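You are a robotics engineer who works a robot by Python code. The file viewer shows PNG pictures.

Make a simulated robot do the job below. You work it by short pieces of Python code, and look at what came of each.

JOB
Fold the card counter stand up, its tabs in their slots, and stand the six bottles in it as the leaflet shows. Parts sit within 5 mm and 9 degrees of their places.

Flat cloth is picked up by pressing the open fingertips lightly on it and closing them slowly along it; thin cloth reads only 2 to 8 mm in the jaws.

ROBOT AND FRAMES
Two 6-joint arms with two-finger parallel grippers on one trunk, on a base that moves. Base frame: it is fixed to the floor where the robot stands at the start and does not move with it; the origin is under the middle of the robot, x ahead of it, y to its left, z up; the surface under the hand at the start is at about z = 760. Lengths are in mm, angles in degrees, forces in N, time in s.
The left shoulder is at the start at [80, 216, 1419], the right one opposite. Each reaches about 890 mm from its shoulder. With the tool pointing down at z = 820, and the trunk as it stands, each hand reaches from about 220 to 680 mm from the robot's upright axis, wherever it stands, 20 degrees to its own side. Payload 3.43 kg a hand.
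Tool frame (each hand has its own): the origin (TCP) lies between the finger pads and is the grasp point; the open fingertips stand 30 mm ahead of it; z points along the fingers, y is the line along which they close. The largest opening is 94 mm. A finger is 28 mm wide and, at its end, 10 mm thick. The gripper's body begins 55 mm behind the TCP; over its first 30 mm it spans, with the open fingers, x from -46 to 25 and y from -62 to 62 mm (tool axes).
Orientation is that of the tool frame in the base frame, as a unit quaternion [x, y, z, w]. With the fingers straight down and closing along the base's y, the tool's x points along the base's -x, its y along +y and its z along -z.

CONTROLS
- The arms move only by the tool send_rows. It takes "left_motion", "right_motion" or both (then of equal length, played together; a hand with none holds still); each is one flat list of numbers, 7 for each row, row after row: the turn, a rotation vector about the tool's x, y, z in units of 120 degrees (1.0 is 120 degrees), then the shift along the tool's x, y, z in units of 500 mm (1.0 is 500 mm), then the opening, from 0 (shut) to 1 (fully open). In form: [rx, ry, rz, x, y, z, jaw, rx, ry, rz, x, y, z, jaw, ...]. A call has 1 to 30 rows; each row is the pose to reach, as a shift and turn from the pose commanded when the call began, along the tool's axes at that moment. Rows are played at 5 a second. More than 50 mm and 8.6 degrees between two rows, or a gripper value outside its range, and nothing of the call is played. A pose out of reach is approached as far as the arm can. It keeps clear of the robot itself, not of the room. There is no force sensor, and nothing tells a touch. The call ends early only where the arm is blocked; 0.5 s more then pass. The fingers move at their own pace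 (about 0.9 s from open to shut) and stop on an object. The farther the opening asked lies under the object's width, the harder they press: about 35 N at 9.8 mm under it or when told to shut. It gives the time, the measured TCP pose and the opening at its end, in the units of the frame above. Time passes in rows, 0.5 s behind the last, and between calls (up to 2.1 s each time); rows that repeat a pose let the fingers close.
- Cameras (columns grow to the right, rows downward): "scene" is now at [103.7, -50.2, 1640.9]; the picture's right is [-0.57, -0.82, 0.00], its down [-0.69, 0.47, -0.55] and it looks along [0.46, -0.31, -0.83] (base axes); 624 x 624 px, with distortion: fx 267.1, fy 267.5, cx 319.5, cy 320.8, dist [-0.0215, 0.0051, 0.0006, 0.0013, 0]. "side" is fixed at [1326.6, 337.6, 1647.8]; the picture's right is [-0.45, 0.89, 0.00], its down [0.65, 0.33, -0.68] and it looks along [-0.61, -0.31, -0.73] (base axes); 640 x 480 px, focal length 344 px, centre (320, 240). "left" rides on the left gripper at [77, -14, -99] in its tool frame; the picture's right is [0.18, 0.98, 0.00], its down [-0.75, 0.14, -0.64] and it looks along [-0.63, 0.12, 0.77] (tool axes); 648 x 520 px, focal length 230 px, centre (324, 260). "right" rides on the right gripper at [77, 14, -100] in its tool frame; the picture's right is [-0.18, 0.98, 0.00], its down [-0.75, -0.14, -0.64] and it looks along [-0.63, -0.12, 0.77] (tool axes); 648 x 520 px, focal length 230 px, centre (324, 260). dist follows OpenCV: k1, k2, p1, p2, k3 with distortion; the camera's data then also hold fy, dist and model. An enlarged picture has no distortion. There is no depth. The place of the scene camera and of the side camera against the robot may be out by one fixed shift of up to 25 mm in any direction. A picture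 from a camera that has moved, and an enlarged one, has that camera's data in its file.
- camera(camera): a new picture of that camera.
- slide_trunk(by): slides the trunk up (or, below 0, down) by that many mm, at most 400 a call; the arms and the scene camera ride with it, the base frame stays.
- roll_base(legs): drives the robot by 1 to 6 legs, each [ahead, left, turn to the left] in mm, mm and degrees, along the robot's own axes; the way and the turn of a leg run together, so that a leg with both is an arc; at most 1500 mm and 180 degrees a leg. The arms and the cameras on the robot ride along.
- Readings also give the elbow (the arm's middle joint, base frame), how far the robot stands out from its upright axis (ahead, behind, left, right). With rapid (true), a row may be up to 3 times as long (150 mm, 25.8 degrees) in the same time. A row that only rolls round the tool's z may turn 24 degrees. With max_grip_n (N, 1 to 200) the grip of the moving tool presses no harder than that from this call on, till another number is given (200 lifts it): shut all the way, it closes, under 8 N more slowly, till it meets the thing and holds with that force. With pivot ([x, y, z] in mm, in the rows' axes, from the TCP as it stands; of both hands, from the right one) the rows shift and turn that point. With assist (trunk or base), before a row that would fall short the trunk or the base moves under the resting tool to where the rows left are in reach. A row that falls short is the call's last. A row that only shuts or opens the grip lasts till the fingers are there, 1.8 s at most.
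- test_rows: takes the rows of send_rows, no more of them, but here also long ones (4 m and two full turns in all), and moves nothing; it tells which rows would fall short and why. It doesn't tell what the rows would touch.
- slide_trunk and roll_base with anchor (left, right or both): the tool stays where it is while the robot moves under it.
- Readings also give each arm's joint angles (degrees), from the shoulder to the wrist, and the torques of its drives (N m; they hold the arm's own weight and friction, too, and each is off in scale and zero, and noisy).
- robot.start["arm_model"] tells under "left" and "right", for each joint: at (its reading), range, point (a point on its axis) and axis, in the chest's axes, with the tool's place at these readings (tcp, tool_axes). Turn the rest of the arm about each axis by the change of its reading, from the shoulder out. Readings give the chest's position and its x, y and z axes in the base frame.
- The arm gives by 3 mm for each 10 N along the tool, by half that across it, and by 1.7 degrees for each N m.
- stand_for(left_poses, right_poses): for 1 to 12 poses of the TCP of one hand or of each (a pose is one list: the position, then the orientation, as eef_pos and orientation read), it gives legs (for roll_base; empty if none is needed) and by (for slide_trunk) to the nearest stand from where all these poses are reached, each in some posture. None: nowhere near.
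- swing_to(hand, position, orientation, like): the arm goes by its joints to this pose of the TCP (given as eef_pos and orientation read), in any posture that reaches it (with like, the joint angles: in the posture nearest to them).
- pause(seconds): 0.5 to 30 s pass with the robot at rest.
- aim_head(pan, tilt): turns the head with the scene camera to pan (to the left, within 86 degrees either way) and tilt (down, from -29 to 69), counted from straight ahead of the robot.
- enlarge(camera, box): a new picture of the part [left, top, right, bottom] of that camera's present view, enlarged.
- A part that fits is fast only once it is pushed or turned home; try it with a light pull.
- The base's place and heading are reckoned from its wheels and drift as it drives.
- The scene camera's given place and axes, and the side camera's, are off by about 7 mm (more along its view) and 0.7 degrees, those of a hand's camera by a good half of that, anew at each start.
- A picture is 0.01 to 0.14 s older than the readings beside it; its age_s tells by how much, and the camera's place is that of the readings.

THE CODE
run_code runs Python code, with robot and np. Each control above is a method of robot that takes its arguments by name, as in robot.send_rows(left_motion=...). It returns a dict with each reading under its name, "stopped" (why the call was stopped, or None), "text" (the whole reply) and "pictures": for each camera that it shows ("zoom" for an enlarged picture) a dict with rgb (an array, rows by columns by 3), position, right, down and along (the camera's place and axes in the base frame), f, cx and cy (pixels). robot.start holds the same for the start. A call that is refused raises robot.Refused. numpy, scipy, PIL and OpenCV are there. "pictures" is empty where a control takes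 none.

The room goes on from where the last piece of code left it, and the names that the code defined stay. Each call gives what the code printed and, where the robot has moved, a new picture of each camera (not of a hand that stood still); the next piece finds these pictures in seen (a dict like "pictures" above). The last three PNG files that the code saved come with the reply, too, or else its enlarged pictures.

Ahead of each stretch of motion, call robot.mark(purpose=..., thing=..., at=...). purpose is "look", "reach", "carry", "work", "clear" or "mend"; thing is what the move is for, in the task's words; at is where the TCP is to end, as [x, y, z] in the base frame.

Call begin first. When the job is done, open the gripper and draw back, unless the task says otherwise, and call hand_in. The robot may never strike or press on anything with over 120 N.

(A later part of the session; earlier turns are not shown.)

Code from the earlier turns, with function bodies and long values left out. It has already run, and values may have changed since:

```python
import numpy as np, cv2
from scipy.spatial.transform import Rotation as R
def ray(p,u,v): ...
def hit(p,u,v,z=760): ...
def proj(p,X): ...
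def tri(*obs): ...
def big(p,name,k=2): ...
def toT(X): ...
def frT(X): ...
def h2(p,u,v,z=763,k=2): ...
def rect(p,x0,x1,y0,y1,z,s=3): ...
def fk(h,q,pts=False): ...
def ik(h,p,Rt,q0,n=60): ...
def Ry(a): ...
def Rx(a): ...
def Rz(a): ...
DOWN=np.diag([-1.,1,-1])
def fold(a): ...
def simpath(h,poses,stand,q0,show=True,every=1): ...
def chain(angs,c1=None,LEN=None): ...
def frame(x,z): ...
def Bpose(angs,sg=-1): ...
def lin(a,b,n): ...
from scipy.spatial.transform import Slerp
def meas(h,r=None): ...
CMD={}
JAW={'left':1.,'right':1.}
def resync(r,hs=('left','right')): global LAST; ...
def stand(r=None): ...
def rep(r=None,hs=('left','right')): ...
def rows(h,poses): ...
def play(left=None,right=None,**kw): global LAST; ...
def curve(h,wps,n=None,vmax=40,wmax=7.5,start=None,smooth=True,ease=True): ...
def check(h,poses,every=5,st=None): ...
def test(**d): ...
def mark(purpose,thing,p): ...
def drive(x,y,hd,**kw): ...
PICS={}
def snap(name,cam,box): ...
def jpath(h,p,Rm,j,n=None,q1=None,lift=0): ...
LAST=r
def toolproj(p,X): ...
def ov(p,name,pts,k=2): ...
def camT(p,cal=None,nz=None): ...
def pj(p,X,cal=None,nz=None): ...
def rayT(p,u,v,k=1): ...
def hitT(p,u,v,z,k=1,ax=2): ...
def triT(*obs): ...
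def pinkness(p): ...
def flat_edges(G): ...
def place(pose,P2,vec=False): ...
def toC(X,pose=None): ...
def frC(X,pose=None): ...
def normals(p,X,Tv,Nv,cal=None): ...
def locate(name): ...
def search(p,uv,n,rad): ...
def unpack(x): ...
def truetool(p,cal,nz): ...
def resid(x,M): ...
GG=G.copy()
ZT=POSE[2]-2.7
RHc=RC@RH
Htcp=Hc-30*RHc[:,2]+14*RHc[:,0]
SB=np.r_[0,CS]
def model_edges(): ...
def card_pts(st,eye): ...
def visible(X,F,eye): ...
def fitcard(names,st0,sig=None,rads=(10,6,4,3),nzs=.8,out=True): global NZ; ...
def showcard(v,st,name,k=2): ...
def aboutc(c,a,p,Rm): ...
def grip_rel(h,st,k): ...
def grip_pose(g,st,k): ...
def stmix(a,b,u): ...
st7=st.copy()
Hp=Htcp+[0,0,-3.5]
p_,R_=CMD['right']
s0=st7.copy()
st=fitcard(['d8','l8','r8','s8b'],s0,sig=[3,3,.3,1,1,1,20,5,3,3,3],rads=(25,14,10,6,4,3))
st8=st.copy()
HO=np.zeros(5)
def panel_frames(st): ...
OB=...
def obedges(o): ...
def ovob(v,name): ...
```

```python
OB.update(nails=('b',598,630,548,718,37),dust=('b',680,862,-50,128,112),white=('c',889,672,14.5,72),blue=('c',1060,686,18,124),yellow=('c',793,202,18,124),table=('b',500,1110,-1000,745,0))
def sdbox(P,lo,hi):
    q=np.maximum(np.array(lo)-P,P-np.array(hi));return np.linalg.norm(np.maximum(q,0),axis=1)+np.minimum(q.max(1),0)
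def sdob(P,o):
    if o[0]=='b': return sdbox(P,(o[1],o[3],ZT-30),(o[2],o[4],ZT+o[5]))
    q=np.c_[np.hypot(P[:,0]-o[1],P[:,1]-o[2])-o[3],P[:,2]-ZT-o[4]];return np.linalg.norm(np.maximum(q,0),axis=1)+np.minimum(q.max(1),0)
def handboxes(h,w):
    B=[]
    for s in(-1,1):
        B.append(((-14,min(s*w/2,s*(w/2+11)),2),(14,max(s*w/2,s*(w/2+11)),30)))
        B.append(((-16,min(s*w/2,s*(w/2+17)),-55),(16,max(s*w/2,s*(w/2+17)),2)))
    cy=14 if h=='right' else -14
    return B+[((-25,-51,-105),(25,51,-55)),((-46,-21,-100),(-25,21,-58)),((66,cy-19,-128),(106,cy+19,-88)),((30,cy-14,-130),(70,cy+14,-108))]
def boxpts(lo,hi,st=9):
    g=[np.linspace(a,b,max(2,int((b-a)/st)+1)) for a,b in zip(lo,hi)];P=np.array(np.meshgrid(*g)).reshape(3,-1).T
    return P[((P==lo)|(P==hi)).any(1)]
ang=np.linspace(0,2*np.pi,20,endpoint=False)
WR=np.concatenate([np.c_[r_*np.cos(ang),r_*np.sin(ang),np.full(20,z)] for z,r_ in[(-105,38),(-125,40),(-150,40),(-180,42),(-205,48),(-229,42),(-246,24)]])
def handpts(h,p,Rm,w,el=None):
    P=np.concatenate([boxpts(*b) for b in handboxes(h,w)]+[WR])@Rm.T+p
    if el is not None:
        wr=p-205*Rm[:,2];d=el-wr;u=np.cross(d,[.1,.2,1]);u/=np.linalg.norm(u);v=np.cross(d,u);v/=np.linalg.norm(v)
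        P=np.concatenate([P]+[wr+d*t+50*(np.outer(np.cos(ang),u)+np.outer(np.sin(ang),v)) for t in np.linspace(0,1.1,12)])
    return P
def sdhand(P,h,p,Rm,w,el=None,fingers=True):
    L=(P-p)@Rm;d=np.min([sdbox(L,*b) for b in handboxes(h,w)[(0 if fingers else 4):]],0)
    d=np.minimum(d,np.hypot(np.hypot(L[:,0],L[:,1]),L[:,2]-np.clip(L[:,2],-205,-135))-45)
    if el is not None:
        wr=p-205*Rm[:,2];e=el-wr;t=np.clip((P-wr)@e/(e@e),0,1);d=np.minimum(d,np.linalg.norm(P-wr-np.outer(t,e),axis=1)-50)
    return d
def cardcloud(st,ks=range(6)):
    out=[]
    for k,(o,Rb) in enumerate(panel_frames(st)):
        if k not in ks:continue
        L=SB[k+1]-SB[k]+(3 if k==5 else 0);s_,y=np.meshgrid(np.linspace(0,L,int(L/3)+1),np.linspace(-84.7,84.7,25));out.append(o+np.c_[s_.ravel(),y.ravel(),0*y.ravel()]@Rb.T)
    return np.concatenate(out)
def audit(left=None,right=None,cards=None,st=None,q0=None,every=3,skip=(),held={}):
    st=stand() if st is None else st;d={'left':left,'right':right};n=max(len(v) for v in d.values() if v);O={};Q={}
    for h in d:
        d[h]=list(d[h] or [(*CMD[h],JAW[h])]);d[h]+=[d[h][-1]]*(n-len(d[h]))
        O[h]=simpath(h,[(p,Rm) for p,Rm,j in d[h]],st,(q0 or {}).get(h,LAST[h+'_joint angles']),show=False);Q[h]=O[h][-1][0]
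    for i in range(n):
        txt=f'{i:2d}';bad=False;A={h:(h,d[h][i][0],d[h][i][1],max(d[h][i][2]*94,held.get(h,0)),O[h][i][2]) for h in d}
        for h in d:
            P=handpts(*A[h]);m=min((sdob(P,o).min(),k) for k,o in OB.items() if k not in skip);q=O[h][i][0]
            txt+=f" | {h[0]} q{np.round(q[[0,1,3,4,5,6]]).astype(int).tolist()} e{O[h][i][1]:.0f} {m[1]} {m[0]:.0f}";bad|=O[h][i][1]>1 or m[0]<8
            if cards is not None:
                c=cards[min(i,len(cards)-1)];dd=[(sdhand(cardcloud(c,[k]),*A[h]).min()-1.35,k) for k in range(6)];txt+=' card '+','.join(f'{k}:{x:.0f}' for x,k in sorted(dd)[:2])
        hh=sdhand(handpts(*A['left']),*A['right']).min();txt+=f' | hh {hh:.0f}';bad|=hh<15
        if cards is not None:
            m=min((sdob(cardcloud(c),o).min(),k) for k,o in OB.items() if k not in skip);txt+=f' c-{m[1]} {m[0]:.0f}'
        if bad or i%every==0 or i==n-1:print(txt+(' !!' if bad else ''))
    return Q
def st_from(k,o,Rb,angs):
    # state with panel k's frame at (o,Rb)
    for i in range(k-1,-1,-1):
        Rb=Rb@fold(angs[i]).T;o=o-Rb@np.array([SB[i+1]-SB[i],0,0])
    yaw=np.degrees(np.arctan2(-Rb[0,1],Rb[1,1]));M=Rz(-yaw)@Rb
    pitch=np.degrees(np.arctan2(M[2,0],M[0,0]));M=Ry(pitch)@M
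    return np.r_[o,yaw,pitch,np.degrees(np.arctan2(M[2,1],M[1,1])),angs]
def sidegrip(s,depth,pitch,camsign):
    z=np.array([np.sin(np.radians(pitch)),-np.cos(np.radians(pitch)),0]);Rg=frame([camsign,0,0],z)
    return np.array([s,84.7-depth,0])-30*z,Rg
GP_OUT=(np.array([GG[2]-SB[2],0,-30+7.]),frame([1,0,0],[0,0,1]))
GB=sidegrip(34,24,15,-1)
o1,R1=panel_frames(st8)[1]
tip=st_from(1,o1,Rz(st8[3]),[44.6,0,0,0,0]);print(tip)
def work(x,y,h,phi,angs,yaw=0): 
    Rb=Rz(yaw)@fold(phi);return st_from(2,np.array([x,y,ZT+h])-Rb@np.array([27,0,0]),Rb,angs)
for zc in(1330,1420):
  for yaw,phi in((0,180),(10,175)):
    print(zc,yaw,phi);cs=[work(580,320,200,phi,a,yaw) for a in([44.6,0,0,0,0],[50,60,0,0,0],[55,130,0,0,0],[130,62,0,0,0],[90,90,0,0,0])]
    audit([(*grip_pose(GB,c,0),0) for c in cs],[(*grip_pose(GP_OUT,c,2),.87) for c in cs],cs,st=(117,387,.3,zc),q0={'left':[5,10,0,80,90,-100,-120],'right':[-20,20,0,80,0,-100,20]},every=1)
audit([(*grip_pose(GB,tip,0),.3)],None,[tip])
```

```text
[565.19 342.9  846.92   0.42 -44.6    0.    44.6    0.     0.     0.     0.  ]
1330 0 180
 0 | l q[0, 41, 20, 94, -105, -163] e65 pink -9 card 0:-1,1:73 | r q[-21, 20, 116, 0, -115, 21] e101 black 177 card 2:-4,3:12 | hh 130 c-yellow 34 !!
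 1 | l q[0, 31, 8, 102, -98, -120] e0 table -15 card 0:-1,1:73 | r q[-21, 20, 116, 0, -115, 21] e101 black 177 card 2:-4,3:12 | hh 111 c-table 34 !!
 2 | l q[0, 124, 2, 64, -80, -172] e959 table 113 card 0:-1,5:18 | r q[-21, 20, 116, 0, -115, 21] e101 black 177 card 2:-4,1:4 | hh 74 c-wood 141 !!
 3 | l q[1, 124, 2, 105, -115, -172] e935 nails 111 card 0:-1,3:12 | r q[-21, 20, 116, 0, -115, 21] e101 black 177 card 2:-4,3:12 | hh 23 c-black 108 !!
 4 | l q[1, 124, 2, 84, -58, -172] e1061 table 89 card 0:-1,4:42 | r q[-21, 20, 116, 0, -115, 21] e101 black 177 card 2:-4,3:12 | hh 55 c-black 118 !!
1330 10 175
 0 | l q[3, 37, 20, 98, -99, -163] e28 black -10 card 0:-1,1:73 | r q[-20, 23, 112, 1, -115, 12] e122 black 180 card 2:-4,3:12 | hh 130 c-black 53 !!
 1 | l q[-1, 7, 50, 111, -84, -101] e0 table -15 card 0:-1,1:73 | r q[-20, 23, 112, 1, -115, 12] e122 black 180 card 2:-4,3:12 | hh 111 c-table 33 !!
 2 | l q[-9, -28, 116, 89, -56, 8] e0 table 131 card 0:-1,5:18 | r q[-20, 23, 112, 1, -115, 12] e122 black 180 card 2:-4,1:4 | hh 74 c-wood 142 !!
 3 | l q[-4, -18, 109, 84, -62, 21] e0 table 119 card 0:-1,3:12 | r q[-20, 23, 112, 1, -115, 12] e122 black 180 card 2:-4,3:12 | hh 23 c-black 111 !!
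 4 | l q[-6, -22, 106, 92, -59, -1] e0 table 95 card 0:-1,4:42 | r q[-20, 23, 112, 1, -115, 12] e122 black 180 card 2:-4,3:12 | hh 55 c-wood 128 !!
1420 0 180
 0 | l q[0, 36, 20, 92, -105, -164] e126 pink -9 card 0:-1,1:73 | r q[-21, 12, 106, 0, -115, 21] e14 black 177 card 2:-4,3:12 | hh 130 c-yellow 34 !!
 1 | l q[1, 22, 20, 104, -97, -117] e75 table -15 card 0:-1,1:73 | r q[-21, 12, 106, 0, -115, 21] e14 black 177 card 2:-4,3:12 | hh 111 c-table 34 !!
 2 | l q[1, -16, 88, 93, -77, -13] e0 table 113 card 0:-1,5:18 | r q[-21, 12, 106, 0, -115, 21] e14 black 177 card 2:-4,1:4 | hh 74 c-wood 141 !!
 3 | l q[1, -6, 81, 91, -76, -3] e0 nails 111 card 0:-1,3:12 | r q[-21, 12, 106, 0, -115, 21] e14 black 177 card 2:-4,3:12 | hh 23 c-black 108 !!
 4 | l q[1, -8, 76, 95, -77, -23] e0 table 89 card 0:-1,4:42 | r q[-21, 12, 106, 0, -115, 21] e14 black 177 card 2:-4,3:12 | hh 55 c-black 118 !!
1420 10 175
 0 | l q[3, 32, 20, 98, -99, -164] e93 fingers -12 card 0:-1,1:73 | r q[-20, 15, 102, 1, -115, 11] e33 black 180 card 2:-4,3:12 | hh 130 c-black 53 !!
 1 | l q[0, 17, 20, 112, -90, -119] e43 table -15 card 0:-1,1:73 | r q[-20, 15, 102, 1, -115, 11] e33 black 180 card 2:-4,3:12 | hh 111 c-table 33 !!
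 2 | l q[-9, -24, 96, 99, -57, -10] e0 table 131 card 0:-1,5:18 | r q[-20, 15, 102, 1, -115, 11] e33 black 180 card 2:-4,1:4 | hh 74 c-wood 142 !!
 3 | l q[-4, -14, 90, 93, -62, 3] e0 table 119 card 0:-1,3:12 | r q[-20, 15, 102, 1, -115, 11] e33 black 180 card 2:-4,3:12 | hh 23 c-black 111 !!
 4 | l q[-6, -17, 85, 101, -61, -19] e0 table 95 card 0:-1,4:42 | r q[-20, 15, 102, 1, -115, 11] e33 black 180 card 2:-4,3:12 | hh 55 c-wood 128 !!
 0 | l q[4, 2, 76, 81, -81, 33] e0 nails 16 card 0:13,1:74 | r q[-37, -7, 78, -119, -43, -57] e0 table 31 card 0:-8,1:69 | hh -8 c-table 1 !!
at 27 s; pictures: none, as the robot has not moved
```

```python
def endpt(st,extra=0):
    o,Rb=panel_frames(st)[5];return o+Rb@np.array([SB[6]-SB[5]+extra,0,0])
sd_=st8.copy();sd_[0]-=30;sd_[4:6]=0
E=endpt(sd_);print(E)
RW=Rz(90+st8[3])@DOWN
def wipepose(E,tilt,gap,depth=20):
    Rm=fold(tilt)@RW;far=Rm[:,1]*np.sign(Rm[0,1]+Rm[2,1]*.01)
    return E+far*1.35-far*gap/2-(30-depth)*Rm[:,2],Rm,gap/94
w0=wipepose(E+[9,0,0],0,60);above=(w0[0]+[-5,0,38],w0[1],w0[2])
pr=jpath('right',above[0],above[1],above[2],q1=[-20,30,0,70,0,-100,-70],lift=25)
p0=CMD['left'][0];Hq=p0+[0,0,-1.5]
n=len(pr);pl=[(p0,RHc,.05)]*3+curve('left',[(Hq+[-30,0,0],RHc,.05)],n=8,start=(p0,RHc,.05))
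print(np.array([p for p,_,_ in pr]))
cs=[st8]*3+[stmix(st8,sd_,u) for u in np.linspace(0,1,9)[1:]]
audit(pl,pr,cs,every=2,skip=('table',))
```

```text
[782.95 344.72 919.47]
[[635.66 337.64 851.07]
 [651.08 325.75 861.46]
 [665.05 313.76 870.14]
 [677.73 301.8  877.4 ]
 [688.99 290.58 882.91]
 [699.01 280.22 887.07]
 [707.8  271.23 889.75]
 [715.5  263.91 891.29]
 [722.21 258.17 891.8 ]
 [728.06 255.41 891.92]
 [733.16 254.55 891.57]
 [737.66 255.18 891.54]
 [741.63 259.25 891.9 ]
 [745.19 265.13 893.22]
 [748.37 273.28 896.07]
 [751.23 283.31 901.  ]
 [753.7  294.59 908.06]
 [755.76 306.89 917.95]
 [757.39 319.54 930.75]
 [758.08 331.79 946.46]
 [758.28 340.53 960.39]
 [758.3  344.5  967.47]]
 0 | l q[-2, 6, 82, 50, -87, 89] e0 nails 22 card 0:-2,1:50 | r q[-36, -6, 79, -115, -44, -58] e0 black 75 card 0:34,2:44 | hh 36 c-black 38
 2 | l q[-2, 6, 82, 50, -87, 89] e0 nails 22 card 0:-2,1:50 | r q[-35, -2, 79, -104, -50, -61] e0 wood 93 card 2:36,3:36 | hh 57 c-black 38
 4 | l q[-2, 5, 83, 50, -87, 90] e0 nails 22 card 0:-2,1:49 | r q[-33, 2, 80, -93, -56, -63] e0 yellow 82 card 4:22,3:22 | hh 50 c-black 38
 6 | l q[-2, 3, 85, 50, -87, 90] e0 nails 23 card 0:-2,1:50 | r q[-31, 7, 80, -82, -63, -66] e0 yellow 67 card 4:6,5:18 | hh 13 c-black 38 !!
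 7 | l q[-2, 3, 85, 50, -87, 90] e0 nails 25 card 0:-2,1:51 | r q[-30, 9, 80, -77, -66, -67] e0 yellow 62 card 4:-1,5:5 | hh 3 c-black 38 !!
 8 | l q[-2, 2, 86, 50, -87, 90] e0 nails 28 card 0:-3,1:52 | r q[-29, 12, 79, -72, -70, -68] e0 yellow 50 card 4:-7,5:-5 | hh 6 c-black 38 !!
 9 | l q[-2, 1, 87, 50, -87, 90] e0 nails 30 card 0:-3,1:51 | r q[-28, 14, 79, -66, -74, -68] e0 yellow 41 card 5:-7,4:-6 | hh 13 c-black 38 !!
10 | l q[-2, 1, 87, 50, -87, 90] e0 nails 31 card 0:-3,1:49 | r q[-27, 17, 78, -61, -77, -69] e0 yellow 33 card 5:-6,4:-4 | hh 27 c-black 38
12 | l q[-2, 1, 87, 50, -87, 90] e0 nails 31 card 0:-3,1:49 | r q[-25, 22, 76, -50, -85, -70] e0 yellow 25 card 5:-9,4:4 | hh 62 c-black 38
14 | l q[-2, 1, 87, 50, -87, 90] e0 nails 31 card 0:-3,1:49 | r q[-23, 27, 74, -38, -92, -70] e0 yellow 31 card 5:-10,3:-5 | hh 96 c-black 38
16 | l q[-2, 1, 87, 50, -87, 90] e0 nails 31 card 0:-3,1:49 | r q[-21, 33, 72, -26, -98, -71] e0 yellow 51 card 5:-2,4:-1 | hh 130 c-black 38
18 | l q[-2, 1, 87, 50, -87, 90] e0 nails 31 card 0:-3,1:49 | r q[-19, 38, 70, -14, -104, -72] e0 yellow 82 card 5:4,4:18 | hh 144 c-black 38
20 | l q[-2, 1, 87, 50, -87, 90] e0 nails 31 card 0:-3,1:49 | r q[-17, 43, 68, -2, -110, -73] e0 yellow 115 card 5:9,4:35 | hh 148 c-black 38
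21 | l q[-2, 1, 87, 50, -87, 90] e0 nails 31 card 0:-3,1:49 | r q[-17, 44, 67, 0, -111, -73] e0 yellow 123 card 5:15,4:40 | hh 148 c-black 38
at 27 s; pictures: none, as the robot has not moved
```

```python
sl=Slerp([0,1],R.from_matrix([CMD['right'][1],above[1]]))
pr=curve('right',[(np.array([650,330,905.]),sl(.35).as_matrix(),.85),(np.array([700,335,958.]),sl(.68).as_matrix(),.7),above],wmax=8.2)
print(len(pr))
audit(pl,pr,cs,every=2,skip=('table',));print(test(right=pr))
```

```text
18
 0 | l q[-2, 6, 82, 50, -87, 89] e0 nails 22 card 0:-2,1:50 | r q[-38, -7, 82, -110, -43, -62] e0 black 74 card 0:37,1:48 | hh 35 c-black 38
 2 | l q[-2, 6, 82, 50, -87, 89] e0 nails 22 card 0:-2,1:50 | r q[-39, -7, 91, -84, -49, -80] e0 black 87 card 2:57,1:58 | hh 40 c-black 38
 4 | l q[-2, 5, 83, 50, -87, 90] e0 nails 22 card 0:-2,1:49 | r q[-39, -3, 98, -65, -59, -91] e0 black 100 card 3:57,2:57 | hh 25 c-black 38
 6 | l q[-2, 3, 85, 50, -87, 90] e0 nails 23 card 0:-2,1:50 | r q[-37, 2, 102, -52, -72, -96] e0 black 118 card 3:55,4:55 | hh 29 c-black 38
 8 | l q[-2, 2, 86, 50, -87, 90] e0 nails 28 card 0:-3,1:52 | r q[-34, 10, 103, -42, -86, -98] e0 yellow 134 card 4:51,5:56 | hh 53 c-black 38
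10 | l q[-2, 1, 87, 50, -87, 90] e0 nails 31 card 0:-3,1:49 | r q[-30, 19, 99, -33, -97, -96] e0 yellow 133 card 5:42,4:43 | hh 82 c-black 38
12 | l q[-2, 1, 87, 50, -87, 90] e0 nails 31 card 0:-3,1:49 | r q[-26, 27, 92, -23, -105, -90] e0 yellow 129 card 5:31,4:37 | hh 110 c-black 38
14 | l q[-2, 1, 87, 50, -87, 90] e0 nails 31 card 0:-3,1:49 | r q[-21, 35, 82, -12, -110, -82] e0 yellow 124 card 5:19,4:35 | hh 132 c-black 38
16 | l q[-2, 1, 87, 50, -87, 90] e0 nails 31 card 0:-3,1:49 | r q[-18, 42, 70, -2, -111, -75] e0 yellow 123 card 5:15,4:39 | hh 145 c-black 38
17 | l q[-2, 1, 87, 50, -87, 90] e0 nails 31 card 0:-3,1:49 | r q[-17, 44, 67, 0, -111, -73] e0 yellow 123 card 5:15,4:40 | hh 148 c-black 38
every row is in reach
at 27 s; pictures: scene, side
```

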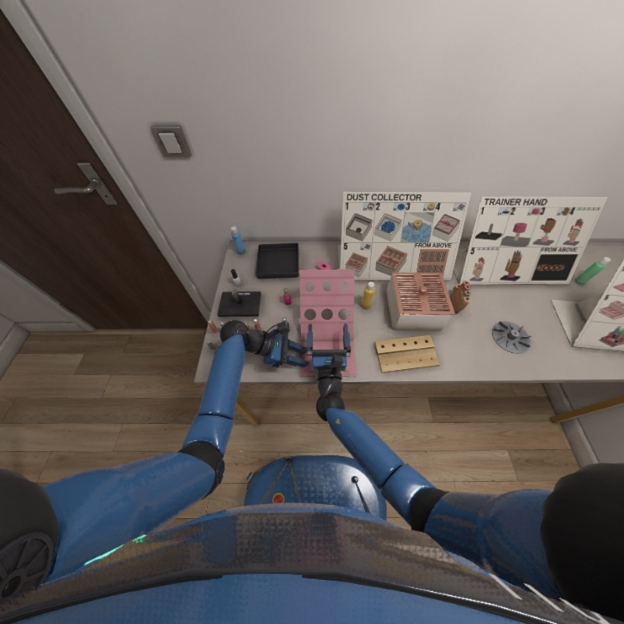

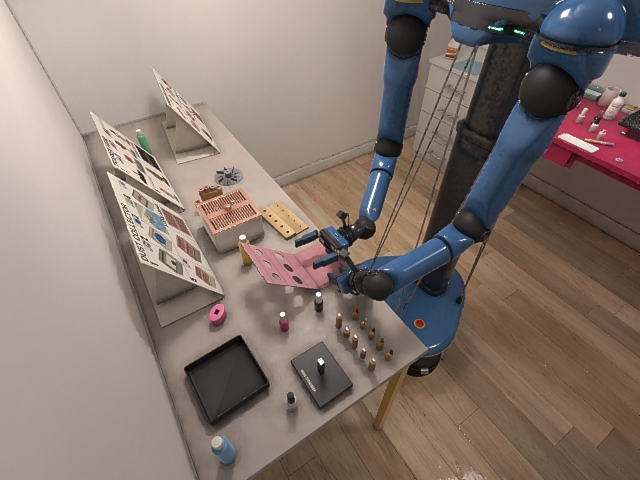

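```python
mark('reach','card counter stand',above[0])
play(left=pl,right=pr);rep()
def look(tag,st0,boxes=None,cams=('side','scene','left','right'),**kw):
    names=[]
    for c in cams:
        p=dict(robot.camera(camera=c)['pictures'][c]);p['cam']=c
        X=cardcloud(st0);o,Rc=camT(p);X=X[(X-o)@Rc[:,2]>25]
        if len(X)<10:continue
        uv=pj(p,X);H,W=p['rgb'].shape[:2];lo=np.clip(uv.min(0)-12,0,[W,H]);hi=np.clip(uv.max(0)+12,0,[W,H])
        if c in('left','right'):hi[1]=min(hi[1],340)
        if (hi-lo).min()<20:continue
        snap(c[:2]+tag,c,[int(lo[0]),int(lo[1]),int(hi[0]),int(hi[1])]);names.append(c[:2]+tag)
    kw.setdefault('rads',(20,10,6,4,3))
    return fitcard(names,st0,**kw)
st=look('9',sd_,sig=[10,10,.3,5,2,1,10,3,3,3,3]);showcard('si9',st,'a.png',1);showcard('sc9',st,'b.png',1)
```

```text
t 31.9 stopped None stand [ 116.53  387.34    0.3  1329.6 ]
left [554.64 433.48 792.6 ] err [-0.17  0.61  4.08] [-0.61 -0.15  0.09] w 5.0 q [ -2.    0.7  87.9  50.6 -87.7  90.1] tq [0.27, 3.21, 2.13, -0.93, -0.17, -0.08]
right [756.21 343.08 966.9 ] err [-2.09 -1.43 -0.57] [ 0.1  -0.06 -0.18] w 59.9 q [ -16.8   43.2   68.3    0.1 -111.5  -73.2] tq [0.28, 21.42, 7.06, 0.0, 0.09, 0.01]
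card [514.98 344.46 763.96   0.42  -0.23   0.37] angles [ 30.59  32.86  19.24 -41.53 -21.33] 
 n {'si9': [39, 19, 0, 0, 52, 8], 'sc9': [37, 21, 13, 7, 14, 6], 'le9': [39, 13, 6, 0, 0, 0], 'ri9': [40, 20, 10, 0, 13, 5]} med 0.256 nz {'left': array([ 0.65,  0.95, -0.24]), 'right': array([-0.3 , -0.56, -0.04]), 'scene': array([0.01, 8.62, 0.77]), 'side': array([-0.02, -0.01, -0.06])}
at 32 s; pictures: scene, right, left, side, a.png, b.png
```

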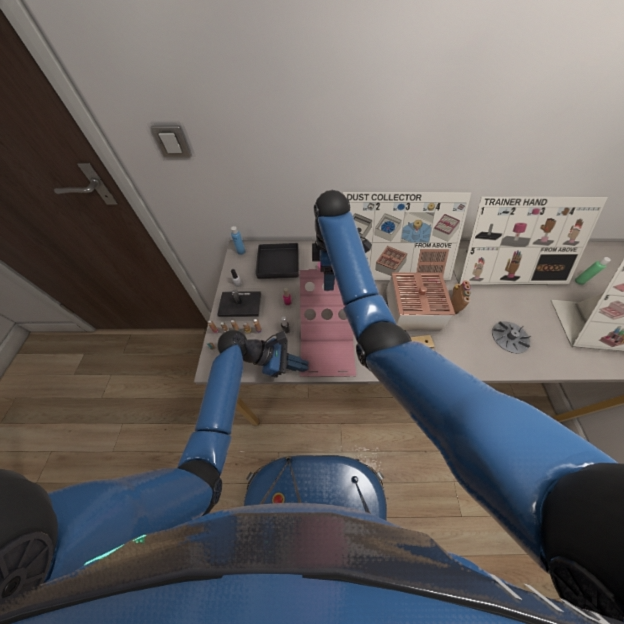

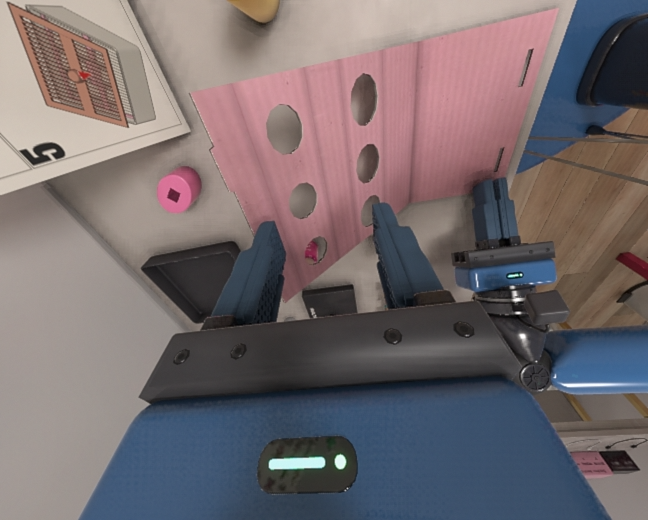

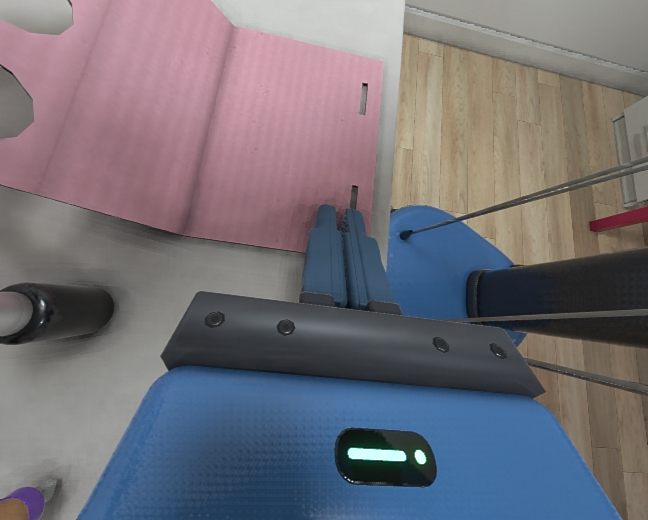

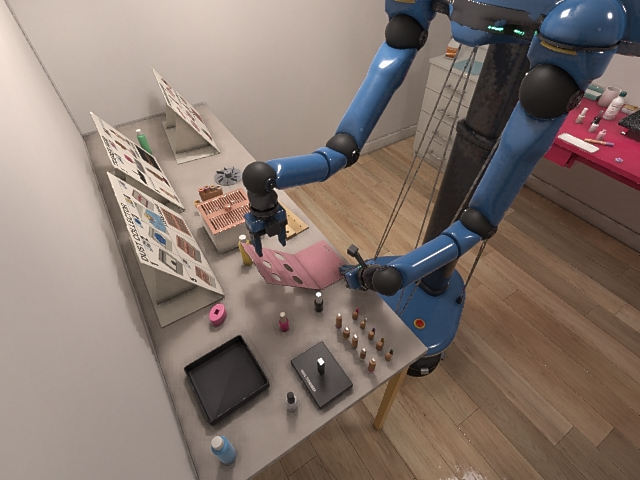

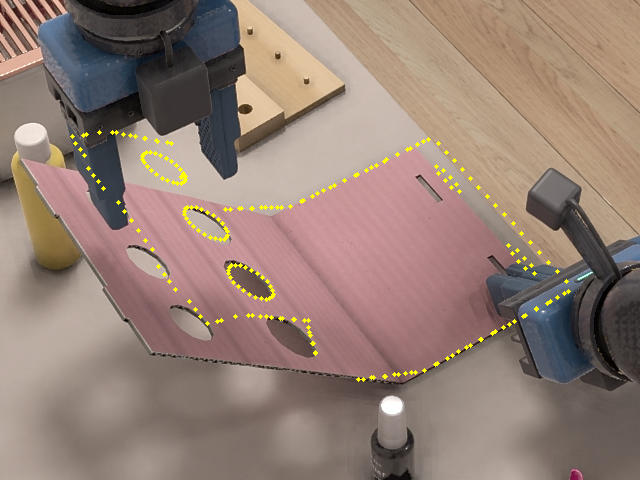

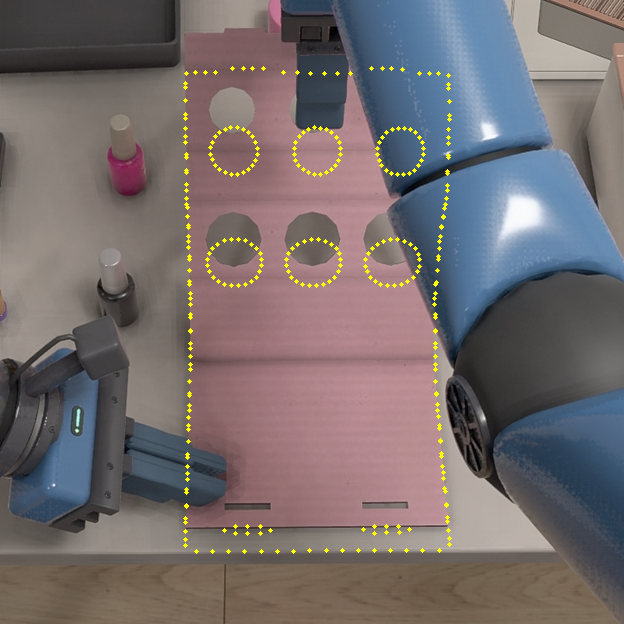

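```python
st9=fitcard(['si9','sc9','le9','ri9'],st8,sig=[10,10,.3,5,2,1,10,3,3,3,3],rads=(12,6,4,3))
EL=39.5
def loaded(base,k,theta,mk,g,rest):
    """hinge k at angle theta with moment mk (units of yield); g: moment gradient per mm (x,z); others elastic"""
    s_=base.copy();s_[6:]=rest;s_[6+k]=theta
    for _ in range(40):
        F=panel_frames(s_);P=np.array([f[0] for f in F[1:]])[:,[0,2]];m=mk+(P-P[k])@np.array(g)
        a=np.array(rest)+EL*m;a[k]=theta;s_[6:]=.5*s_[6:]+.5*a
    return s_,m
def endload(base,th,m1,mend,skew=0):
    g=np.zeros(2);s_=base.copy();s_[6]=th
    for _ in range(25):
        d=(endpt(s_)-panel_frames(s_)[1][0])[[0,2]];u=d/np.linalg.norm(d);c,s=np.cos(np.radians(skew)),np.sin(np.radians(skew));u=np.array([c*u[0]-s*u[1],s*u[0]+c*u[1]])
        g=.5*g+.5*u*(mend-m1)/(u@d);s_,m=loaded(base,0,th,m1,g,[0,0,0,0,0])
    return s_,m,g
b9=st9.copy();b9[4:6]=0;b9[6:]=0
for th,m1,mend in[(45.3,0,0),(55,.25,0),(65,.5,0),(70,.62,0),(85,1,-.5),(100,1,-.7),(115,1,-.8),(130,1,-.8),(110,.5,-.3),(95,.12,0)]:
    s_,m,g=endload(b9,th,m1,mend);print(th,s_[6:],'dir',round(s_[6:].sum()),'end',endpt(s_)-[0,0,ZT],'F/M',np.linalg.norm(g)*1000,'mfront',m1-121*g[0])
```

```text
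card [530.26 343.11 761.96   0.41  -0.15   0.02] angles [44.63 -0.43  0.09 -0.23  0.63] 
 n {'si9': [65, 24, 92, 13, 75, 29], 'sc9': [71, 18, 72, 7, 46, 12], 'le9': [65, 14, 16, 0, 0, 0], 'ri9': [71, 18, 80, 14, 82, 10]} med 0.035 nz {'left': array([ 0.01, -0.03, -1.17]), 'right': array([-0.95,  0.78, -0.7 ]), 'scene': array([-0.02,  0.  , -0.01]), 'side': array([ 0.06, -0.05,  0.07])}
45.3 [45.3  0.   0.   0.   0. ] dir 45 end [810.27 345.12 161.43] F/M 0.0 mfront 0.0
55 [55.    7.27  4.9   3.41  1.06] dir 72 end [749.67 344.68 202.7 ] F/M 1.1154923475477798 mfront 0.3090305298603644
65 [65.   14.64  9.82  6.8   2.1 ] dir 98 end [677.57 344.16 219.58] F/M 2.2731160805863073 mfront 0.5324014790480266
70 [70.   18.25 12.2   8.42  2.59] dir 111 end [641.4  343.9  217.88] F/M 2.8574713283821698 mfront 0.6036520912694879
85 [ 85.    24.45   9.9    0.97 -13.2 ] dir 107 end [588.11 343.52 210.58] F/M 6.8537289435442545 mfront 0.7592049950872599
100 [100.    21.96   5.73  -4.3  -20.47] dir 103 end [557.1  343.3  201.04] F/M 7.687836198623567 mfront 0.6022491938402323
115 [115.    20.67   3.58  -7.03 -24.25] dir 108 end [518.63 343.02 177.96] F/M 8.135244204392338 mfront 0.408205345859429
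130 [130.    20.67   3.58  -7.03 -24.25] dir 123 end [477.41 342.73 137.5 ] F/M 8.135298333859499 mfront 0.22477597195791044
110 [110.    11.41   3.84  -0.9   -8.44] dir 116 end [542.68 343.2  197.13] F/M 3.567570843289593 mfront 0.29021899188601663
95 [95.    3.48  2.35  1.64  0.51] dir 103 end [615.09 343.72 223.34] F/M 0.5329037405460646 mfront 0.1095299472866922
at 32 s; pictures: none, as the robot has not moved
```

```python
CMD['right']=(CMD['right'][0]+[-1.5,-.7,-.7],CMD['right'][1])
E=endpt(st9);w0=wipepose(E+[8,0,0],0,60)
pr=curve('right',[(w0[0]+[0,0,32],w0[1],w0[2]),w0],vmax=22);cs=[st9]*len(pr)
for th,m1,tl,gap in[(46.5,.03,1,56),(49,.1,3,48),(52,.17,5,38),(55,.25,7,28),(58,.33,9,20),(61,.4,11,14),(64,.48,13,10),(66.5,.54,14.5,8),(67.5,.56,15,8)]:
    s_,m,g=endload(b9,th,m1,0);pr.append(wipepose(endpt(s_),tl,gap));cs.append(s_)
print(s_[6:].sum())
audit(None,pr,cs,every=2,skip=('table',));tx=test(right=pr);print(tx)
if tx.startswith('every'):
    mark('work','card counter stand',pr[-1][0])
    play(right=pr);rep(hs=['right'])
    st=look('10',s_,sig=[3,3,.3,2,2,1,10,10,10,10,10]);showcard('si10',st,'a.png',1);showcard('ri10',st,'b.png',1)
```

```text
104.90382210708151
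 0 | l q[-2, 1, 87, 50, -87, 90] e0 nails 31 card 0:-3,1:78 | r q[-16, 46, 62, 0, -109, -74] e0 yellow 122 card 5:14,4:33 | hh 159 c-black 38
 2 | l q[-2, 1, 87, 50, -87, 90] e0 nails 31 card 0:-3,1:78 | r q[-16, 50, 52, 0, -103, -74] e0 yellow 121 card 5:6,4:33 | hh 175 c-black 38
 4 | l q[-2, 1, 87, 50, -87, 90] e0 nails 31 card 0:-3,1:78 | r q[-16, 50, 49, 0, -98, -74] e0 yellow 115 card 5:6,4:20 | hh 173 c-black 38
 6 | l q[-2, 1, 87, 50, -87, 90] e0 nails 31 card 0:-3,1:78 | r q[-17, 42, 67, -1, -106, -73] e0 yellow 117 card 5:-2,4:15 | hh 155 c-black 38
 8 | l q[-2, 1, 87, 50, -87, 90] e0 nails 31 card 0:-3,1:78 | r q[-18, 36, 82, -2, -111, -73] e0 yellow 129 card 5:-1,4:11 | hh 143 c-black 38
10 | l q[-2, 1, 87, 50, -87, 90] e0 nails 31 card 0:-3,1:78 | r q[-20, 30, 95, -4, -115, -72] e0 yellow 148 card 5:-1,4:6 | hh 126 c-black 38
11 | l q[-2, 1, 87, 50, -87, 90] e0 nails 31 card 0:-3,1:78 | r q[-21, 27, 102, -5, -115, -72] e4 yellow 160 card 5:-0,4:5 | hh 114 c-black 38 !!
12 | l q[-2, 1, 87, 50, -87, 90] e0 nails 31 card 0:-3,2:77 | r q[-22, 24, 106, -6, -115, -71] e7 black 166 card 5:-0,4:3 | hh 104 c-black 39 !!
13 | l q[-2, 1, 87, 50, -87, 90] e0 nails 31 card 0:-3,2:75 | r q[-23, 23, 108, -6, -115, -71] e7 black 167 card 5:-0,4:3 | hh 100 c-black 40 !!
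right hand would fall short: row 12, 13, 14 (row 12: joint 5 at its end (1 is at the shoulder); short by 12.0 mm and 1.0 degrees; the last pose is in reach with the trunk moved by 50.0 mm; with assist the robot looks for a place from which the rows are in reach)
at 32 s; pictures: scene, side
```

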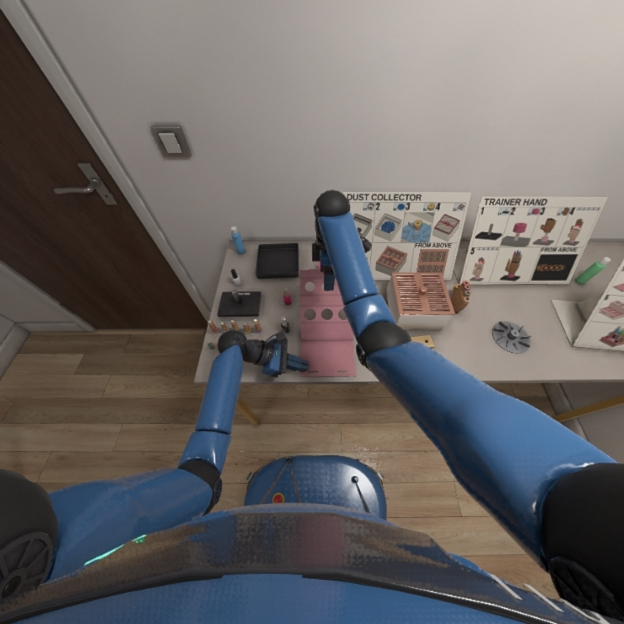

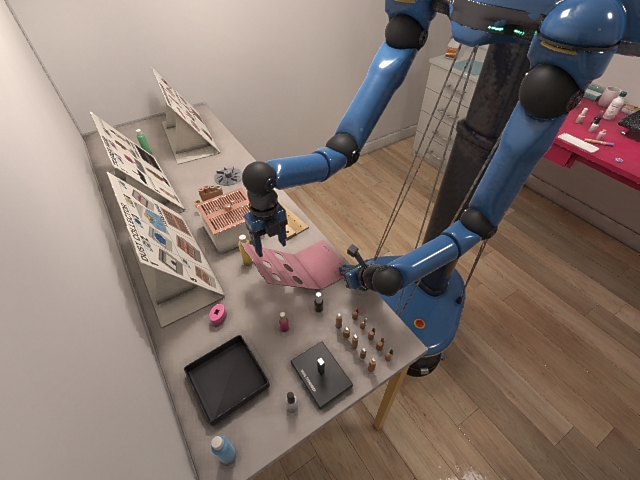

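```python
pr=curve('right',[(w0[0]+[0,0,32],w0[1],w0[2]),w0],vmax=22);cs=[st9]*len(pr)
for th,tl,gap in[(46.5,1,56),(49,3,50),(52,6,42),(55,9,32),(58,12,26),(61,15,20),(64,18.5,15),(67,22,11),(70,25,8),(72,27,7)]:
    s_,m,g=endload(b9,th,(th-45.3)/EL,0);pr.append(wipepose(endpt(s_),tl,gap));cs.append(s_)
print(s_[6:].sum())
audit(None,pr,cs,every=3,skip=('table',));tx=test(right=pr);print(tx)
if tx.startswith('every'):
    mark('work','card counter stand',pr[-1][0])
    play(right=pr);rep(hs=['right'])
    st=look('10',s_,sig=[3,3,.3,2,2,1,10,10,10,10,10]);showcard('si10',st,'a.png',1);showcard('ri10',st,'b.png',1)
```

```text
117.2532922987427
 0 | l q[-2, 1, 87, 50, -87, 90] e0 nails 31 card 0:-3,1:78 | r q[-16, 46, 62, 0, -109, -74] e0 yellow 122 card 5:14,4:33 | hh 159 c-black 38
 3 | l q[-2, 1, 87, 50, -87, 90] e0 nails 31 card 0:-3,1:78 | r q[-16, 50, 50, 0, -100, -74] e0 yellow 116 card 5:6,4:26 | hh 174 c-black 38
 6 | l q[-2, 1, 87, 50, -87, 90] e0 nails 31 card 0:-3,1:78 | r q[-17, 42, 67, -1, -106, -73] e0 yellow 117 card 5:-2,4:15 | hh 154 c-black 38
 9 | l q[-2, 1, 87, 50, -87, 90] e0 nails 31 card 0:-3,1:78 | r q[-20, 31, 92, -4, -111, -72] e0 yellow 138 card 5:-1,4:10 | hh 130 c-black 38
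12 | l q[-2, 1, 87, 50, -87, 90] e0 nails 31 card 0:-3,2:76 | r q[-24, 19, 112, -9, -110, -71] e0 black 165 card 5:-0,4:5 | hh 101 c-black 40
14 | l q[-2, 1, 87, 50, -87, 90] e0 nails 31 card 0:-3,5:52 | r q[-27, 12, 120, -13, -107, -69] e0 black 172 card 5:-0,4:3 | hh 85 c-black 42
every row is in reach
t 35.6 stopped None stand [ 116.5   387.21    0.3  1329.6 ]
right [620.25 344.35 984.9 ] err [0.63 0.57 1.17] [ 0.03 -0.24 -0.19] w 7.7 q [ -27.5   11.8  120.3  -12.8 -107.2  -69. ] tq [1.02, 9.88, 6.33, -0.02, 0.32, 0.01]
card [529.67 343.23 761.98   0.25  -0.25  -0.04] angles [81.7  11.03  9.85  5.46  4.27] 
 n {'si10': [39, 13, 37, 2, 43, 24], 'sc10': [37, 11, 36, 7, 31, 4], 'le10': [65, 14, 20, 0, 0, 0], 'ri10': [72, 23, 89, 7, 45, 11]} med 0.075 nz {'left': array([-0.08, -0.12, -1.14]), 'right': array([ 0.85,  0.1 , -0.46]), 'scene': array([-0.19,  0.16, -0.18]), 'side': array([-0.01, -0.02,  0.13])}
at 36 s; pictures: scene, right, side, a.png, b.png
```

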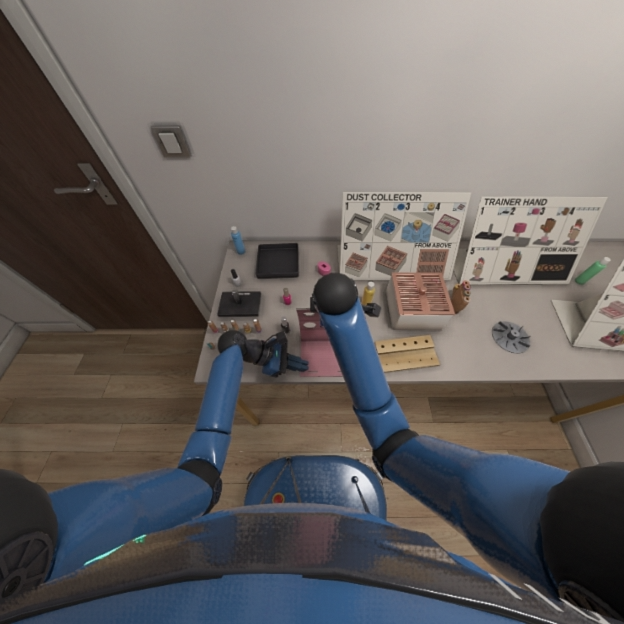

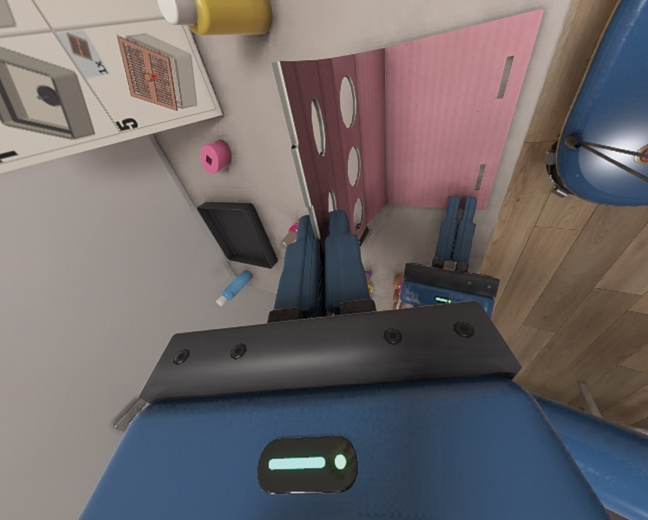

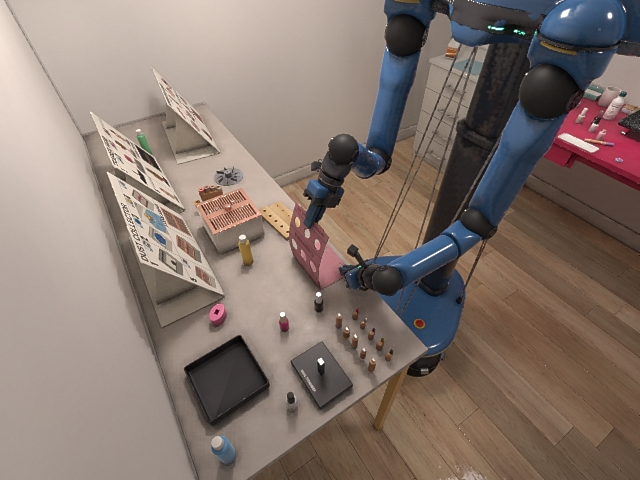

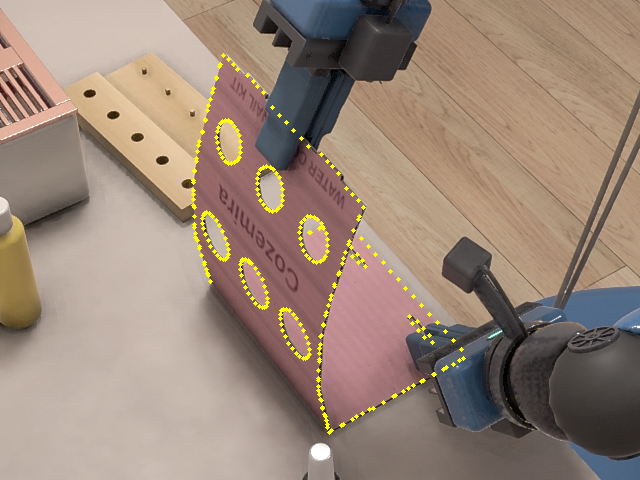

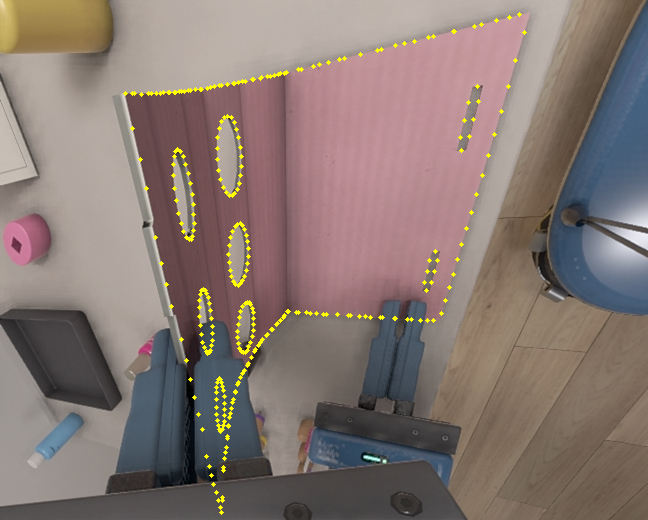

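```python
st10=st.copy();b9=st10.copy();b9[4:6]=0
o5,R5=panel_frames(st10)[5];pm,Rm_=meas('right');print('depth',30-(endpt(st10)-pm)@Rm_[:,2],'side',(endpt(st10)-pm)@Rm_[:,1])
CMD['right']=(CMD['right'][0]+[1,.5,.7],CMD['right'][1])
def sw(th,m):
    s_=b9.copy();s_[6:]=np.r_[th,m*np.array([11.5,8.5,6,3])];return s_
pr=[];cs=[]
for th in(85,90,96,102,108,114,120,125,128.5,130):
    s_=sw(th,1+(th-82)/48*.08);pr.append(wipepose(endpt(s_),s_[6:].sum()-90+4-(th-82)/48*6,7.5,19));cs.append(s_)
audit(None,pr,cs,every=2,skip=('table',));tx=test(right=pr);print(tx)
if tx.startswith('every'):
    mark('work','card counter stand',pr[-1][0])
    play(right=pr);rep()
    st=look('11',s_,sig=[3,3,.3,2,2,1,10,10,10,10,10]);showcard('si11',st,'a.png',1);showcard('ri11',st,'b.png',1);showcard('le11',st,'c.png',1)
```

```text
depth 24.51308008289638 side -2.3799863112322344
 0 | l q[-2, 1, 87, 50, -87, 90] e0 nails 31 card 0:-3,4:41 | r q[-29, 10, 123, -14, -108, -69] e0 black 180 card 5:-0,4:5 | hh 82 c-black 49
 2 | l q[-2, 1, 87, 50, -87, 90] e0 nails 31 card 0:-3,4:8 | r q[-35, -2, 131, -21, -96, -63] e0 black 191 card 5:-0,4:4 | hh 77 c-black 52
 4 | l q[-2, 1, 87, 50, -87, 90] e0 nails 31 card 0:-3,4:3 | r q[-46, -15, 133, -33, -81, -50] e0 wood 199 card 5:-0,4:4 | hh 76 c-black 52
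 6 | l q[-2, 1, 87, 50, -87, 90] e0 nails 31 card 0:-3,4:29 | r q[-58, -24, 128, -51, -71, -29] e0 wood 183 card 5:-0,4:4 | hh 83 c-black 52
 8 | l q[-2, 1, 87, 50, -87, 90] e0 nails 31 card 0:-3,2:22 | r q[-67, -27, 120, -65, -70, -12] e0 wood 175 card 5:-1,4:4 | hh 100 c-black 52
 9 | l q[-2, 1, 87, 50, -87, 90] e0 nails 31 card 0:-3,2:20 | r q[-68, -27, 118, -68, -70, -9] e0 wood 174 card 5:-1,4:4 | hh 103 c-black 52
right hand would fall short: row 8, 9, 10 (row 8: the arm would meet the robot's body; short by 5.0 mm and 1.0 degrees; no clear posture reaches the last pose from here; it does with the base 0.0 mm ahead and 100.0 to the left; it does with the tool turned by [8.0, 13.0, 0.0] degrees about the base axes; with assist the robot looks for a place from which the rows are in reach)
at 36 s; pictures: scene, side
```

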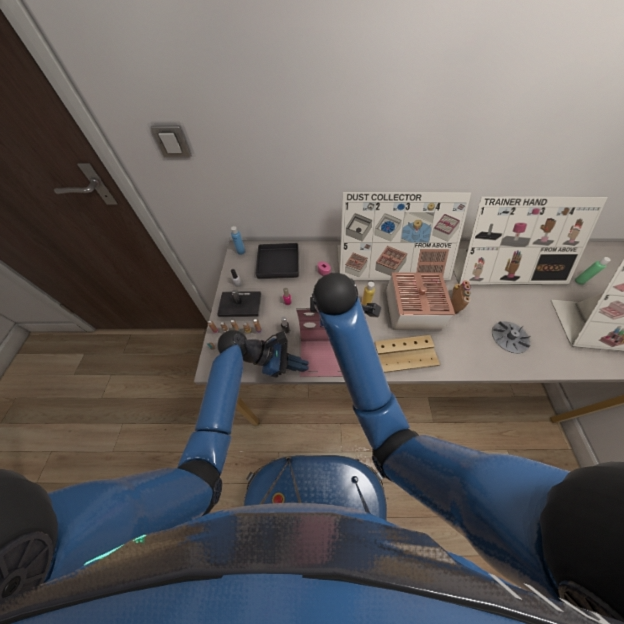

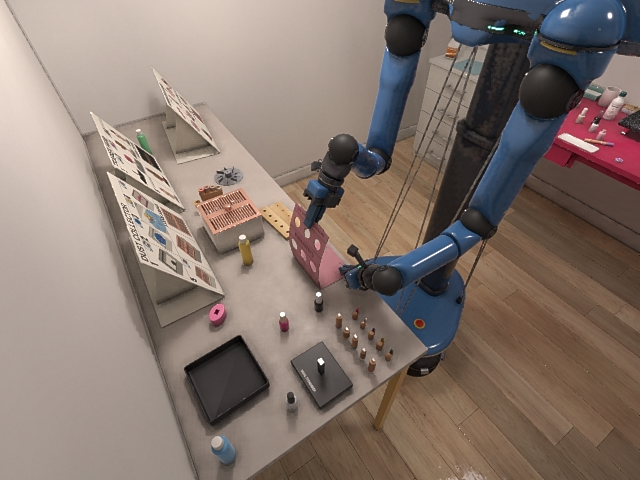

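```python
Xc,e=triT((PICS['sc9'],96,349),(PICS['si9'],554,195));pl_,Rl_=meas('left');print(Xc,e,'tool',Rl_.T@(Xc-pl_))
print('housing edge nearest card', hitT(PICS['sc9'],127,362,Xc[2]),hitT(PICS['sc9'],116,321,Xc[2]+12))
def handboxes(h,w):
    B=[]
    for s in(-1,1):
        B.append(((-14,min(s*w/2,s*(w/2+11)),2),(14,max(s*w/2,s*(w/2+11)),30)))
        B.append(((-16,min(s*w/2,s*(w/2+17)),-55),(16,max(s*w/2,s*(w/2+17)),2)))
    cy=15 if h=='right' else -15
    return B+[((-25,-51,-105),(25,51,-55)),((-46,-21,-100),(-25,21,-58)),((68,cy-17,-126),(101,cy+17,-93)),((30,cy-14,-130),(70,cy+14,-108))]
def tippose(s_,tilt,gap,back):
    # far fingertip's inner edge on the outer face, 'back' mm from the end
    o5,R5=panel_frames(s_)[5];C=o5+R5@np.array([SB[6]-SB[5]-back,0,-1.35]);Rm=fold(tilt)@RW;far=Rm[:,1]*np.sign(Rm[0,1]+Rm[2,1]*.01)
    return C-far*gap/2-30*Rm[:,2],Rm,gap/94
pr=[];cs=[]
for th,tl,gap,bk in[(85,27,9,23),(90,29,12,22),(96,31,15,21),(102,33,18,20),(108,35,20,19),(114,37,22,19),(120,39,24,19),(125,41,25,19),(129,42,25,19),(131,43,25,19)]:
    s_=sw(th,1+(th-82)/48*.08);s_[10]*=.4;pr.append(tippose(s_,tl,gap,bk));cs.append(s_)
audit(None,pr,cs,every=2,skip=('table',));tx=test(right=pr);print(tx)
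```

```text
[570.21 467.26 931.38] [1.2, 1.2] tool [  85.76  -16.13 -114.19]
housing edge nearest card [561.38 450.69 931.38] [580.19 456.64 943.38]
 0 | l q[-2, 1, 87, 50, -87, 90] e0 nails 31 card 0:-3,4:44 | r q[-28, 10, 123, -13, -108, -69] e0 black 177 card 5:-2,4:0 | hh 87 c-black 49
 2 | l q[-2, 1, 87, 50, -87, 90] e0 nails 31 card 0:-3,4:14 | r q[-33, 2, 130, -17, -104, -65] e0 black 188 card 5:-0,4:2 | hh 83 c-black 52
 4 | l q[-2, 1, 87, 50, -87, 90] e0 nails 31 card 0:-3,4:10 | r q[-40, -8, 134, -22, -97, -59] e0 wood 197 card 5:0,4:4 | hh 83 c-black 52
 6 | l q[-2, 1, 87, 50, -87, 90] e0 nails 31 card 0:-3,2:30 | r q[-48, -17, 134, -28, -89, -49] e0 wood 185 card 5:0,4:4 | hh 90 c-black 52
 8 | l q[-2, 1, 87, 50, -87, 90] e0 nails 31 card 0:-3,2:21 | r q[-54, -22, 131, -33, -83, -40] e0 wood 179 card 5:0,4:4 | hh 106 c-black 52
 9 | l q[-2, 1, 87, 50, -87, 90] e0 nails 31 card 0:-3,2:18 | r q[-55, -23, 130, -35, -81, -38] e0 wood 178 card 5:0,4:4 | hh 109 c-black 52
every row is in reach
at 36 s; pictures: scene, side
```

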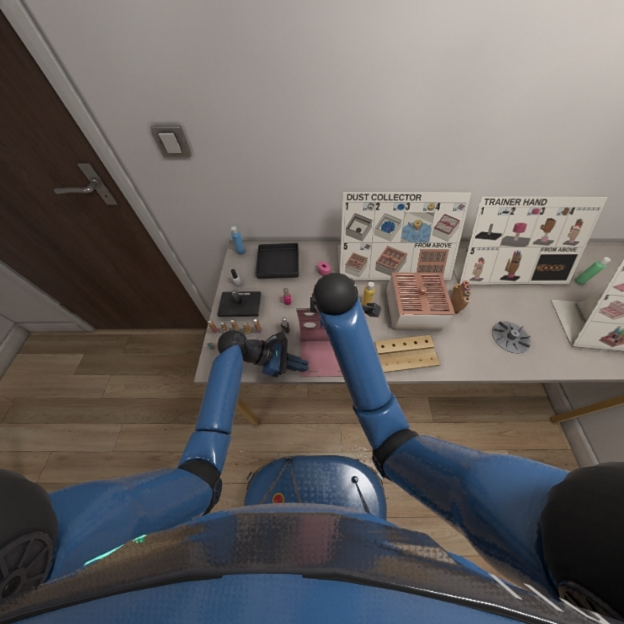

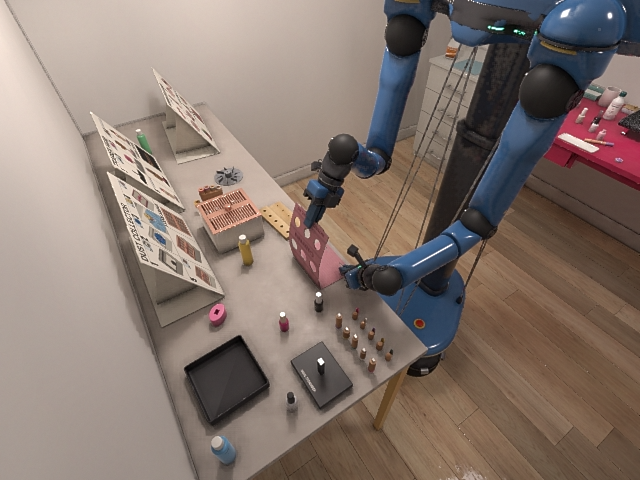

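```python
mark('work','card counter stand',pr[-1][0])
play(right=pr);rep();prW=list(pr)
st=look('11',s_,sig=[3,3,.3,2,2,1,10,10,10,10,10]);showcard('si11',st,'a.png',1);showcard('ri11',st,'b.png',1);showcard('le11',st,'c.png',1)
```

```text
t 38.0 stopped None stand [ 116.22  387.28    0.3  1329.6 ]
left [554.41 433.47 792.6 ] err [-0.4   0.59  4.08] [-0.61 -0.15  0.09] w 5.0 q [ -2.    0.7  87.9  50.6 -87.7  90.1] tq [-0.78, 2.67, 2.47, -0.79, -0.14, -0.06]
right [452.57 342.14 888.3 ] err [-1.65 -0.8  -2.07] [-0.14 -0.06 -0.01] w 24.7 q [-55.9 -23.1 130.  -35.  -81.3 -36.9] tq [0.08, 1.44, 7.69, -0.4, 0.45, 0.01]
card [529.67 343.02 761.85   0.22  -0.36  -0.01] angles [132.48  13.13   7.12   4.73   2.97] 
 n {'si11': [25, 21, 58, 13, 66, 23], 'sc11': [7, 24, 58, 13, 65, 24], 'le11': [20, 15, 40, 4, 38, 0], 'ri11': [41, 0, 0, 0, 54, 21]} med 0.066 nz {'left': array([-0.16, -0.25, -1.45]), 'right': array([0.9 , 0.39, 1.12]), 'scene': array([-0.26,  0.12,  0.34]), 'side': array([-0.  , -0.03,  0.06])}
at 38 s; pictures: scene, right, side, a.png, b.png, c.png
```

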